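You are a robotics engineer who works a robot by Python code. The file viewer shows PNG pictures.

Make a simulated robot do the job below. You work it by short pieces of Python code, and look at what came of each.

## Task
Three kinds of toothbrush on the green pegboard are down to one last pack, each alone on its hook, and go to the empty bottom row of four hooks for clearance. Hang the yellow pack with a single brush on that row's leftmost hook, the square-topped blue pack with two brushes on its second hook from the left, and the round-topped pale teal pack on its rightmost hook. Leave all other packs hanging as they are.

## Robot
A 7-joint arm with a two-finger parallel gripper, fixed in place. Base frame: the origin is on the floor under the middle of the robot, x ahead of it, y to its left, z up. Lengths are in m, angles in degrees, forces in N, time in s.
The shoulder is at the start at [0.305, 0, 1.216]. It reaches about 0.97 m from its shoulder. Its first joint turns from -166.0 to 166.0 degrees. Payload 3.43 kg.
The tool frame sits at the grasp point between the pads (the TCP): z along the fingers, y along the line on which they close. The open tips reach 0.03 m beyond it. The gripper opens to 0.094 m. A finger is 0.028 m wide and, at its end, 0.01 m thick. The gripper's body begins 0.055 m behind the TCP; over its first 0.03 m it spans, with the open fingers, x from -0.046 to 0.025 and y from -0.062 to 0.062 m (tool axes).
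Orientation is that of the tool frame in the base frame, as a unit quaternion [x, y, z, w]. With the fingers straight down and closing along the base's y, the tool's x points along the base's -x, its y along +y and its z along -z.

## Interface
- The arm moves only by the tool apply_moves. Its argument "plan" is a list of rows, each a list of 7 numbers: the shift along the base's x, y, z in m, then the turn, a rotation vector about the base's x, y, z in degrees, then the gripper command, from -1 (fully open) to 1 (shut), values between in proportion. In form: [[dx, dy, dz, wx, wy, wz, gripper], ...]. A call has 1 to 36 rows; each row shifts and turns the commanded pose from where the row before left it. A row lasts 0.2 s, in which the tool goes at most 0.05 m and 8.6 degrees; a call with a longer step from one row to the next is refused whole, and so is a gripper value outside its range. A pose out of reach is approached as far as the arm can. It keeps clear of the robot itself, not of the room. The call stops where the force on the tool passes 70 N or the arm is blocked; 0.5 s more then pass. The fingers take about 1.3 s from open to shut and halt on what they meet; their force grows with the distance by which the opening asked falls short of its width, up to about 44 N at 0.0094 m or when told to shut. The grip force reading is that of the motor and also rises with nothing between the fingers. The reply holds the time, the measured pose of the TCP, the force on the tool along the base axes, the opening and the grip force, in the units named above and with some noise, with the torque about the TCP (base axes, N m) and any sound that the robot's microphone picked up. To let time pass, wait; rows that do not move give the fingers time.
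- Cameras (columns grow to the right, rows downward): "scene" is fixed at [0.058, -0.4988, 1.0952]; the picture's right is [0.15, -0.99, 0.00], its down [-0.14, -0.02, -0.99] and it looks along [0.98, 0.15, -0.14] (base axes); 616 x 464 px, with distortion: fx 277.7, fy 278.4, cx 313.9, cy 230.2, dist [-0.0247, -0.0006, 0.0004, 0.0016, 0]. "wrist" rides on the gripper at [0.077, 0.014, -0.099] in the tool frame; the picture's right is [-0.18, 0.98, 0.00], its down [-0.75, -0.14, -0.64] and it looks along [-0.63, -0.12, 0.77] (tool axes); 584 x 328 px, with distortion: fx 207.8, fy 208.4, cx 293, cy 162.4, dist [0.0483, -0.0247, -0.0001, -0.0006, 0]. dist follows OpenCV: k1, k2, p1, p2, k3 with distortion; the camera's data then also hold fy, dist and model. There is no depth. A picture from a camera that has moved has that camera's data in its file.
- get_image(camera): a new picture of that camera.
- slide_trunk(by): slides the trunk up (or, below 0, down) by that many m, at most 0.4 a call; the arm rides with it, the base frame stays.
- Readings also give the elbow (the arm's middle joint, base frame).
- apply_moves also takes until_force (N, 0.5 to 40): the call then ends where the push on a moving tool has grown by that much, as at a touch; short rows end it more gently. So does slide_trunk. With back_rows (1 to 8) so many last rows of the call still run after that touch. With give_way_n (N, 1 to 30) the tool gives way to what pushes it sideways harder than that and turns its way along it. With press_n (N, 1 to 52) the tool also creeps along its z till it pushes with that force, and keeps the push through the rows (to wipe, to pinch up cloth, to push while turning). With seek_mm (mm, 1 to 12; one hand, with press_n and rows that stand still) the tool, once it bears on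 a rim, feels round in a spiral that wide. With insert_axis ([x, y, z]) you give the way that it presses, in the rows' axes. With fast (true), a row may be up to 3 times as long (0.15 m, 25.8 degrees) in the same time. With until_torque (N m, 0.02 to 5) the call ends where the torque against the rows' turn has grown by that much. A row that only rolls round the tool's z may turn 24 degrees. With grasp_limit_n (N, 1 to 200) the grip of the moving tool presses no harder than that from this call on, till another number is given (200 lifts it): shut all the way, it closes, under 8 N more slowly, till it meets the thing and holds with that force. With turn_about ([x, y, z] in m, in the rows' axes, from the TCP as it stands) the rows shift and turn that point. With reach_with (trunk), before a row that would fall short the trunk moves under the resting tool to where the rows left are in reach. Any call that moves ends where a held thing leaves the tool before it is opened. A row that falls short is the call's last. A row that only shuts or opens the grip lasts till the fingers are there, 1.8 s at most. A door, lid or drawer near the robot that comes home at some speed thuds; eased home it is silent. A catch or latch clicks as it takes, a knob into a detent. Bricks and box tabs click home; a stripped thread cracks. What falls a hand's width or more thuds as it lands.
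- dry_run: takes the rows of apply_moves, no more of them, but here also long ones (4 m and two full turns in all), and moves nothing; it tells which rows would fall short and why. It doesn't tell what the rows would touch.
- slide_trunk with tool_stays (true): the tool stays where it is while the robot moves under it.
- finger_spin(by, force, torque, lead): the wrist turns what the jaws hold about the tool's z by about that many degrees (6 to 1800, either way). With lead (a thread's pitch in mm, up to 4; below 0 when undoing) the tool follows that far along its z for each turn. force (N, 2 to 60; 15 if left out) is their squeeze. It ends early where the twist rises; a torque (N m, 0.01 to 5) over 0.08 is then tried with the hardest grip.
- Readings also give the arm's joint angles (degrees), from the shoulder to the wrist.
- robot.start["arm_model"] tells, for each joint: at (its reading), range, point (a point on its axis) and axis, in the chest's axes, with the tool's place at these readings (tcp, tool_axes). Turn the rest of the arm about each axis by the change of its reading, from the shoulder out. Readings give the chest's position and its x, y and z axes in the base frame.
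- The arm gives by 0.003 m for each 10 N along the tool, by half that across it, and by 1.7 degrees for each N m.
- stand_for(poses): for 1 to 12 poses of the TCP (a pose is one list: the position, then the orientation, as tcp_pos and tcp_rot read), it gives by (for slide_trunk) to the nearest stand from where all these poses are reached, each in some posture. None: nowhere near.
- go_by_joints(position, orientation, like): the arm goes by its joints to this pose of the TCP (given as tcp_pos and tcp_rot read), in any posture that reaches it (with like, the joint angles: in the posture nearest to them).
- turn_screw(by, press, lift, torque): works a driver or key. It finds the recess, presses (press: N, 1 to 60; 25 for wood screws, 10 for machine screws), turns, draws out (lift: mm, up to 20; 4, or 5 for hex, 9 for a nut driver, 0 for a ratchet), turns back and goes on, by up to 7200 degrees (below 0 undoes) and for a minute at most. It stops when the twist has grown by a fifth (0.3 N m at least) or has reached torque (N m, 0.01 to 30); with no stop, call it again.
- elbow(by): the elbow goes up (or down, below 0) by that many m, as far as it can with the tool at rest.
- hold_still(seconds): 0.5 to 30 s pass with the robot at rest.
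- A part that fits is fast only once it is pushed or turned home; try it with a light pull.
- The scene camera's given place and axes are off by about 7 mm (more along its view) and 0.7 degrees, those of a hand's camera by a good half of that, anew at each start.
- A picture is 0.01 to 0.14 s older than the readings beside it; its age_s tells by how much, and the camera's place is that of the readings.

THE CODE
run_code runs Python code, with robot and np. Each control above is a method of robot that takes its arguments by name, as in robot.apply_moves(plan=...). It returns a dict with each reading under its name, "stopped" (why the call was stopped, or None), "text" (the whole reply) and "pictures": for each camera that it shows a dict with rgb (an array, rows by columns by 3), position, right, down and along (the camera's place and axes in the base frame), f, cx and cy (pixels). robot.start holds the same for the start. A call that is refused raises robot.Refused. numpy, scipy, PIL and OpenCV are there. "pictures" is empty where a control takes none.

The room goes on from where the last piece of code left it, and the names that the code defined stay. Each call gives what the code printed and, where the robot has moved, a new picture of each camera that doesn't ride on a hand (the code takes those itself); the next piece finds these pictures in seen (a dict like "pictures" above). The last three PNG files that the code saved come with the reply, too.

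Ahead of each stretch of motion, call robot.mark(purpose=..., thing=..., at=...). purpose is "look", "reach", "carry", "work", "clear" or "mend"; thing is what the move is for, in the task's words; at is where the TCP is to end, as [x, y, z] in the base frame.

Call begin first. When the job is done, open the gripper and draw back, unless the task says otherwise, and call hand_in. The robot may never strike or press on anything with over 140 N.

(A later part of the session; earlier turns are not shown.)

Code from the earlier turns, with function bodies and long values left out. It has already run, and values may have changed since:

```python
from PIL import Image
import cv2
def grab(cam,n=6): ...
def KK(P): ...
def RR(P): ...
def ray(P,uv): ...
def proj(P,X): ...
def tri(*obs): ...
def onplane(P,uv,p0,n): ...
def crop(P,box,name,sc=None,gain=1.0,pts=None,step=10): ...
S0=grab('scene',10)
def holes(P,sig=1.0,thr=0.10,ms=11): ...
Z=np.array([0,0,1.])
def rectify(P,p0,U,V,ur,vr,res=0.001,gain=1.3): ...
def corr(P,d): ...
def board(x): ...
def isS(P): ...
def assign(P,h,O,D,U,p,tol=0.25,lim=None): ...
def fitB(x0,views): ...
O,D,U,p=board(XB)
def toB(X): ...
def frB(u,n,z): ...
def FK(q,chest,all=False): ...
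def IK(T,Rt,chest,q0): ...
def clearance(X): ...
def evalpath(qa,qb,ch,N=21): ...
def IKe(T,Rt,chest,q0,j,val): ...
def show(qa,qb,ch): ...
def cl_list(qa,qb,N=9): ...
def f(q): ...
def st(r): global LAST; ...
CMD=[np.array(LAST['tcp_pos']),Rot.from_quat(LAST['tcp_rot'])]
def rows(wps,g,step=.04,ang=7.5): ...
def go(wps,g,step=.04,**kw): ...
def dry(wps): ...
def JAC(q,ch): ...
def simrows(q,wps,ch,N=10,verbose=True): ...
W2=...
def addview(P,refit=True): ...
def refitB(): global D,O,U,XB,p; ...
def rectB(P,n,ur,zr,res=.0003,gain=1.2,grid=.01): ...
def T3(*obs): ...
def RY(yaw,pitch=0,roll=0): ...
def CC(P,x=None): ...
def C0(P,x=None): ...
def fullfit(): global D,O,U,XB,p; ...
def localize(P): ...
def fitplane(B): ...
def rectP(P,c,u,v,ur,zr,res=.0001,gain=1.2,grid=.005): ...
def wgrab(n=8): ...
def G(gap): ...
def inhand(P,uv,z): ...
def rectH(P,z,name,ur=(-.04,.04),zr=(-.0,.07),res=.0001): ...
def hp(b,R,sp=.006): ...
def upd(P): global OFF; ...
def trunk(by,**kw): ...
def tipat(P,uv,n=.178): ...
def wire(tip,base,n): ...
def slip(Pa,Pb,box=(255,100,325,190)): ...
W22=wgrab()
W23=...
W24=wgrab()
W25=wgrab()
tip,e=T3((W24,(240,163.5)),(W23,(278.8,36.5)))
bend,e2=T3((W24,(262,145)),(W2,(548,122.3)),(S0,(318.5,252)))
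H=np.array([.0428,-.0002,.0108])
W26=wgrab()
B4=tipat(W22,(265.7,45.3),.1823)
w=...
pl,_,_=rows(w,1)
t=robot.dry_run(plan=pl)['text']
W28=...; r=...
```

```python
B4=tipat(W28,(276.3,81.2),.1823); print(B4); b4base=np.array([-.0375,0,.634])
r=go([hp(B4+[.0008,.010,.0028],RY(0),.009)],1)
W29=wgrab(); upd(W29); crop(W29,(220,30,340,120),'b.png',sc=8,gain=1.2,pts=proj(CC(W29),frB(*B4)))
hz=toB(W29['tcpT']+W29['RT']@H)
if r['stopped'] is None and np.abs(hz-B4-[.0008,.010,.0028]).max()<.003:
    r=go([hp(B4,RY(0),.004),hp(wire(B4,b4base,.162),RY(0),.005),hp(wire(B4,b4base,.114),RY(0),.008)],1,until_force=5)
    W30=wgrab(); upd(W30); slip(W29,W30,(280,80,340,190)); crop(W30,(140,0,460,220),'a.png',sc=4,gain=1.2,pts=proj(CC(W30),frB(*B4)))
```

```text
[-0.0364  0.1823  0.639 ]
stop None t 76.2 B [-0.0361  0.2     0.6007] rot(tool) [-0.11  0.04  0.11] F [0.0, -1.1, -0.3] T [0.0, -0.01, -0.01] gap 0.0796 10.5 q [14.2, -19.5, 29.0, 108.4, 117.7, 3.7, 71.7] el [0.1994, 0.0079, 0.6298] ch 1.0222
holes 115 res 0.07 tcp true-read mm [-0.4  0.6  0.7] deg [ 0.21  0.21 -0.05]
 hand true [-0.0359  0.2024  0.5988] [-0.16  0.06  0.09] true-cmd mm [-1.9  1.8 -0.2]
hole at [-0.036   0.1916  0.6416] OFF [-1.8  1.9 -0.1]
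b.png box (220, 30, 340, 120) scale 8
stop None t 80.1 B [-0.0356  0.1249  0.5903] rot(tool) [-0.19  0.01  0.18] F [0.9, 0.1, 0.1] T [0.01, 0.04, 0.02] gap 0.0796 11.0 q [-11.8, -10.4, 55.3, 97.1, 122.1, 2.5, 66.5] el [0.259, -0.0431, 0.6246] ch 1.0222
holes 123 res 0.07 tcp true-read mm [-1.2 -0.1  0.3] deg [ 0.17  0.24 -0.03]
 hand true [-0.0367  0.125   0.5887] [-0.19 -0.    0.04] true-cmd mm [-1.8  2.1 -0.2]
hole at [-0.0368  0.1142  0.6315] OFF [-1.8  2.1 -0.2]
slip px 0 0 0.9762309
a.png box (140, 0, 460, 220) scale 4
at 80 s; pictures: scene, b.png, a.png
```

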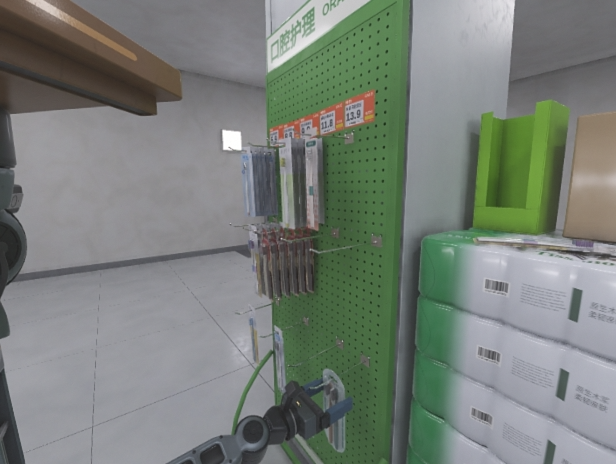

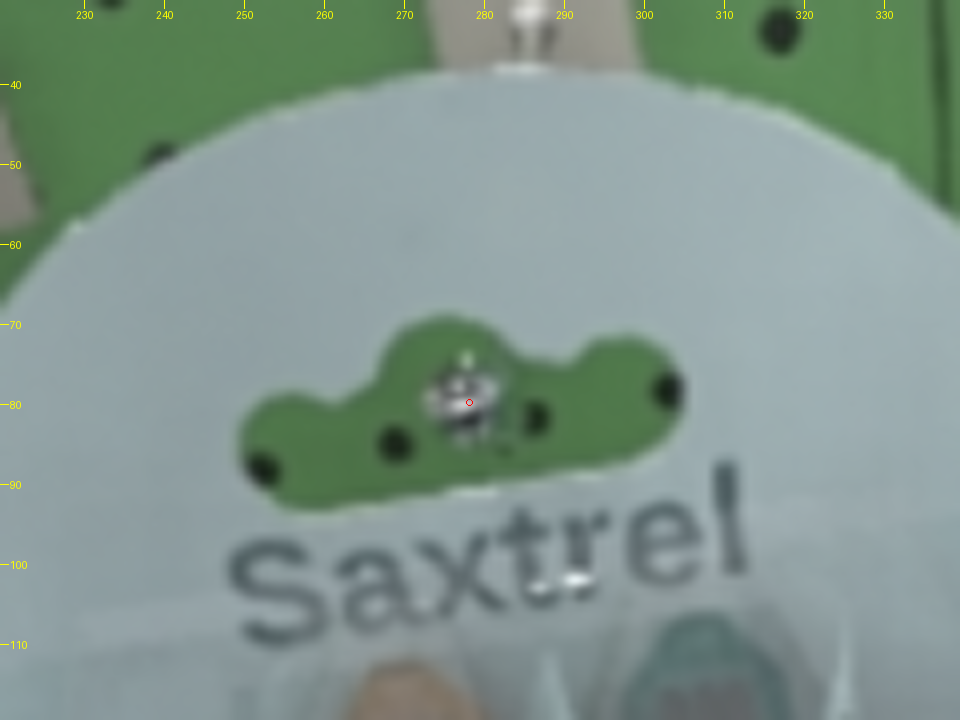

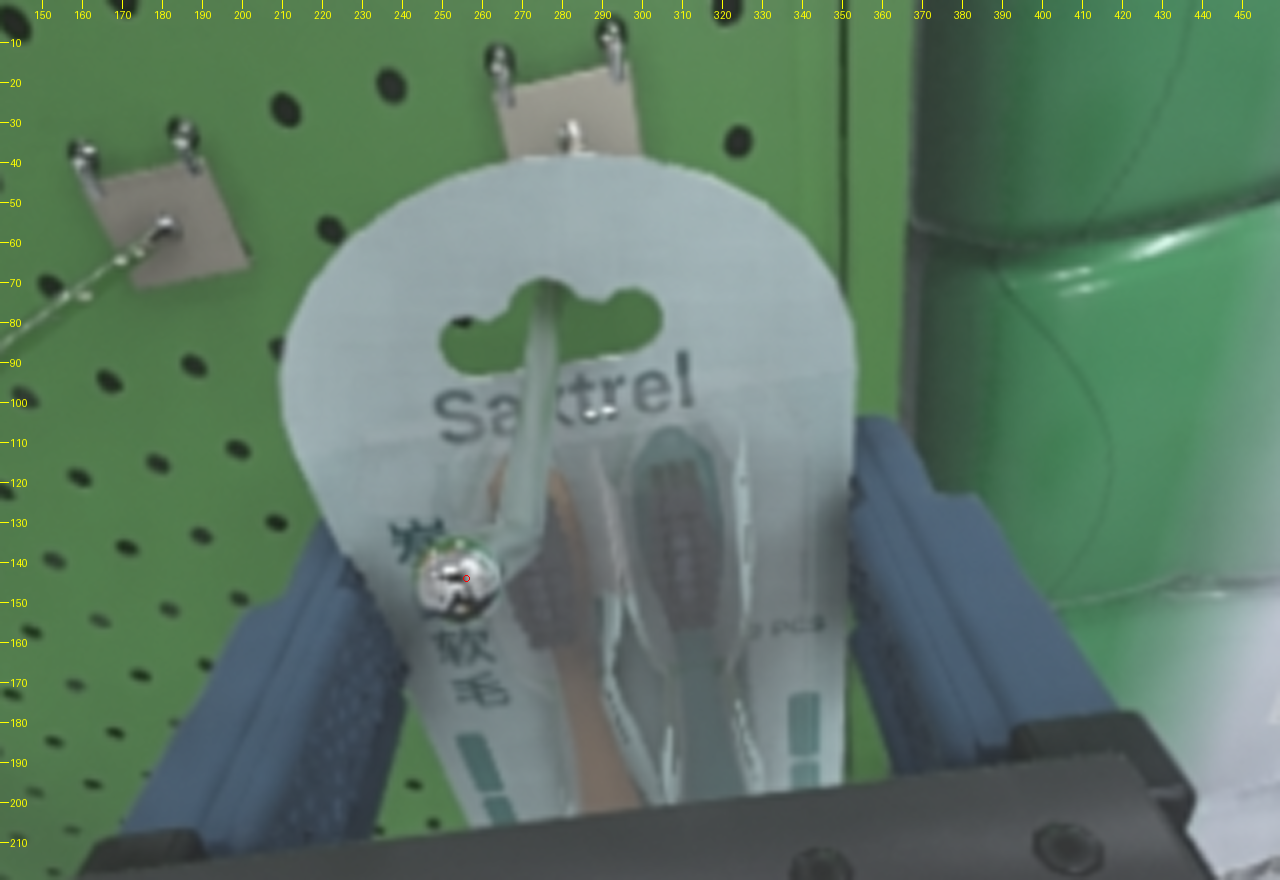

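```python
r=go([(CMD[0]-Z*.003,None)],1)
back=CMD[0]-D*.10; end=back-D*.05-U*.04
pl,T,R=rows([(back,None),(end,None)],-1,.025); t=robot.dry_run(plan=pl)['text']; print(t)
if 'every row' not in t: pl,T,R=rows([(CMD[0]-D*.115,None)],-1,.025)
robot.mark(purpose='clear',thing='round-topped pale teal pack',at=list(T))
r=robot.apply_moves(plan=[[0,0,0,0,0,0,-1]]+pl); st(r); CMD[:]=[T,R]
W31=wgrab(); crop(W31,(0,0,584,260),'a.png',sc=3,gain=1.2,step=20)
S31=grab('scene',8)
ab=np.hstack([P['rgb'][110:464,215:400] for P in (S0,S31)])
Image.fromarray(np.clip(cv2.resize(ab*1.3,None,fx=4,fy=4,interpolation=cv2.INTER_CUBIC),0,255).astype(np.uint8)).save('b.png')
```

```text
stop None t 81.3 B [-0.0367  0.1232  0.5859] rot(tool) [-0.01  0.09  0.21] F [-0.7, 0.9, 1.3] T [-0.03, -0.02, 0.0] gap 0.0796 10.9 q [-9.5, -9.6, 53.8, 96.4, 121.3, 1.5, 66.6] el [0.269, -0.0378, 0.6214] ch 1.0222
every row is in reach
stop None t 84.0 B [-0.0754  0.2743  0.586 ] rot(tool) [-0.11  0.04  0.11] F [0.4, 0.2, 0.4] T [0.02, 0.01, -0.01] gap 0.0936 0.0 q [55.7, -27.0, -3.9, 113.8, 113.5, -7.7, 64.6] el [0.2216, 0.1236, 0.6486] ch 1.0222
holes 218 res 0.06 tcp true-read mm [-0.5  1.9  0.9] deg [0.09 0.11 0.09]
 hand true [-0.0767  0.2756  0.5856] [-0.24  0.09  0.05] true-cmd mm [-1.9  2.6 -0.3]
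a.png box (0, 0, 584, 260) scale 3
at 84 s; pictures: scene, a.png, b.png
```

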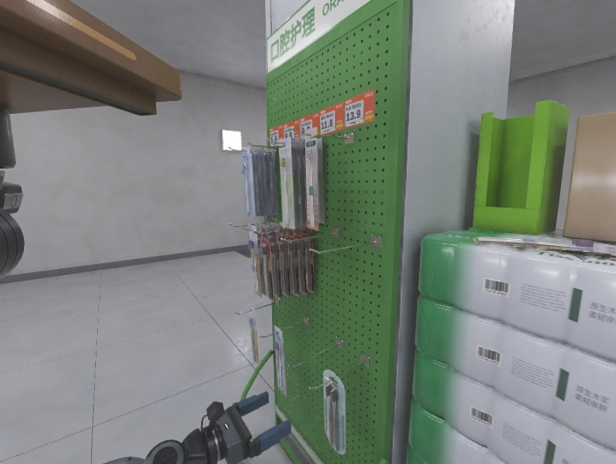

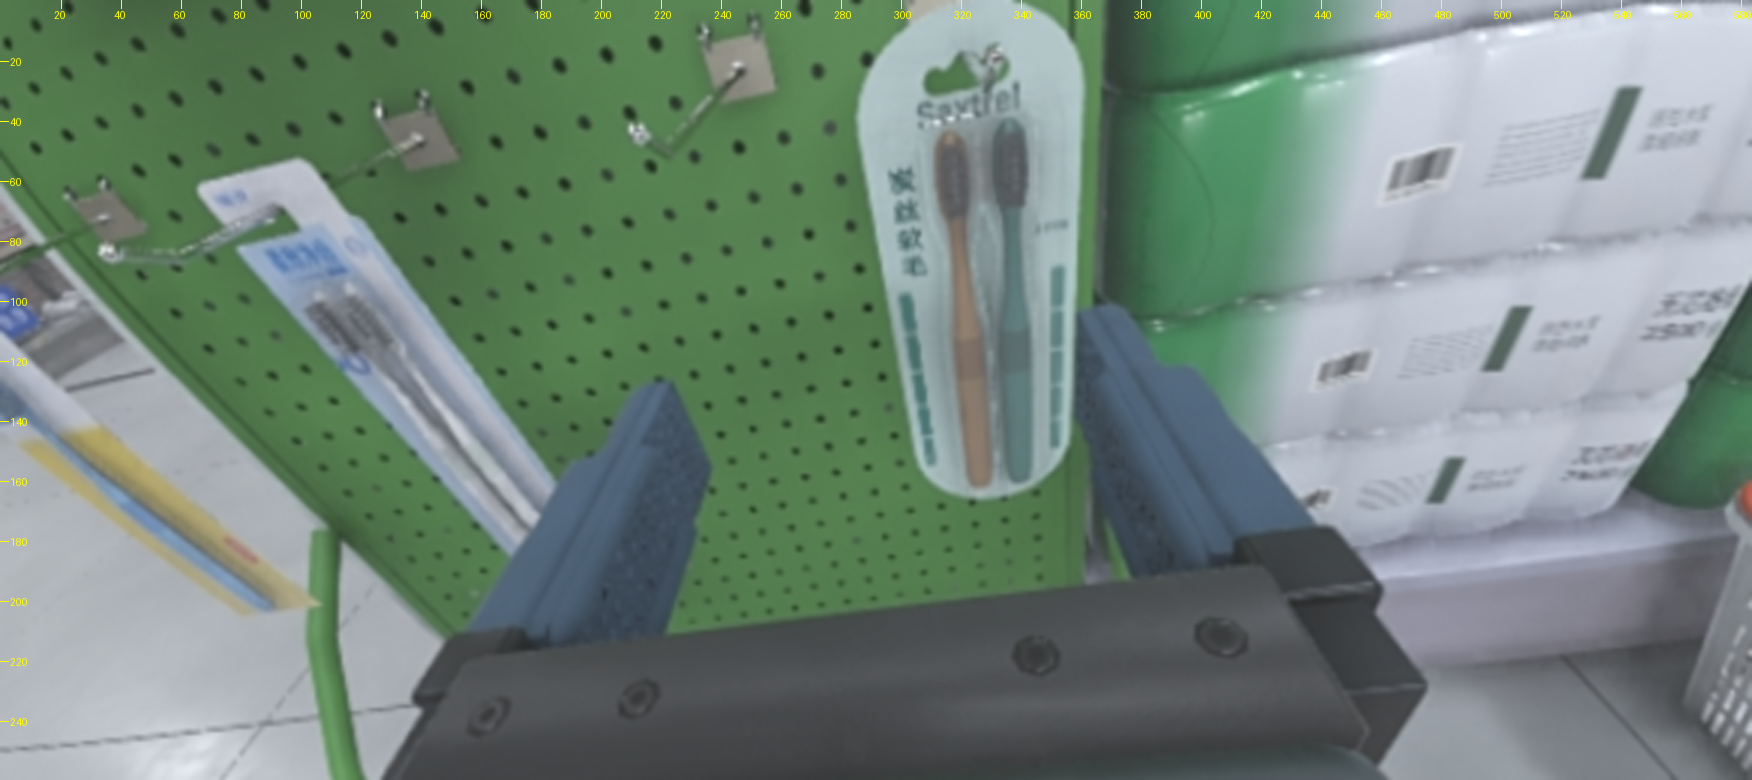

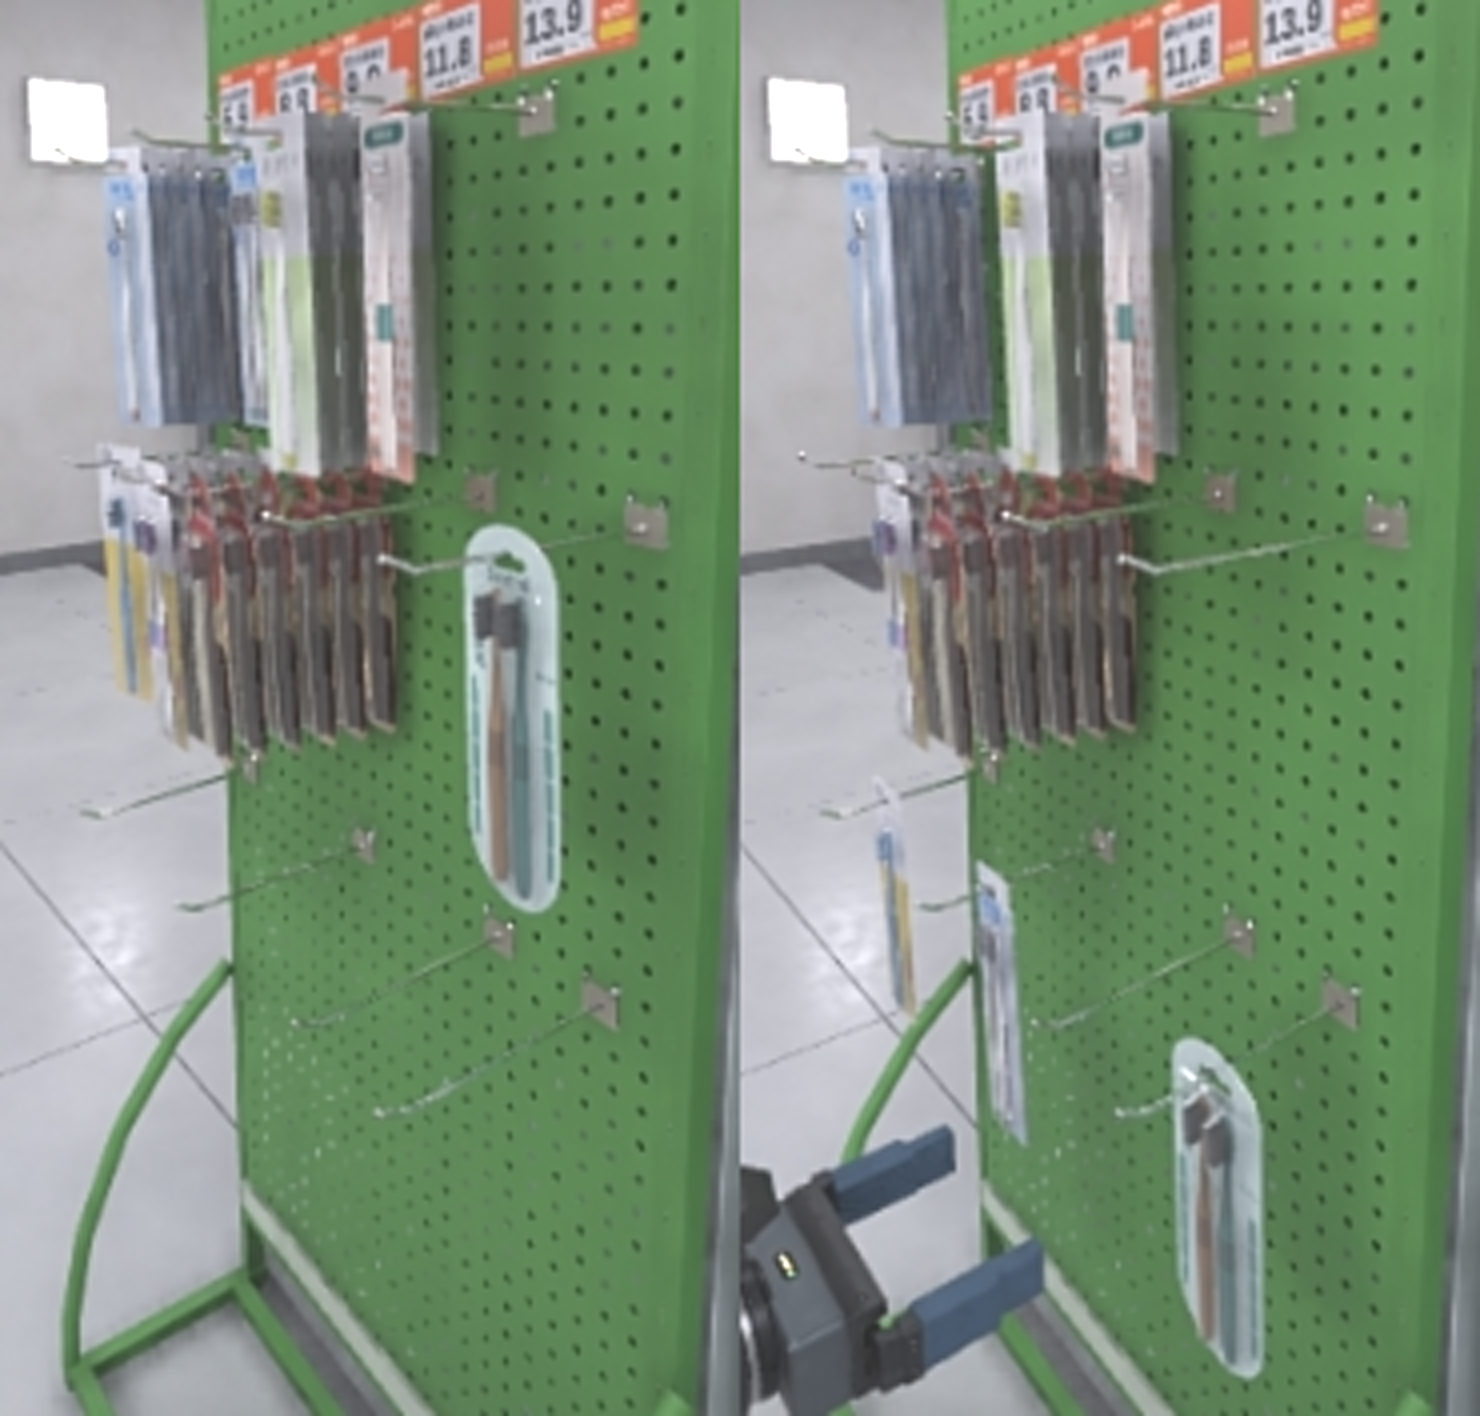

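Request:
hand_in()

```text
Handed in.
```

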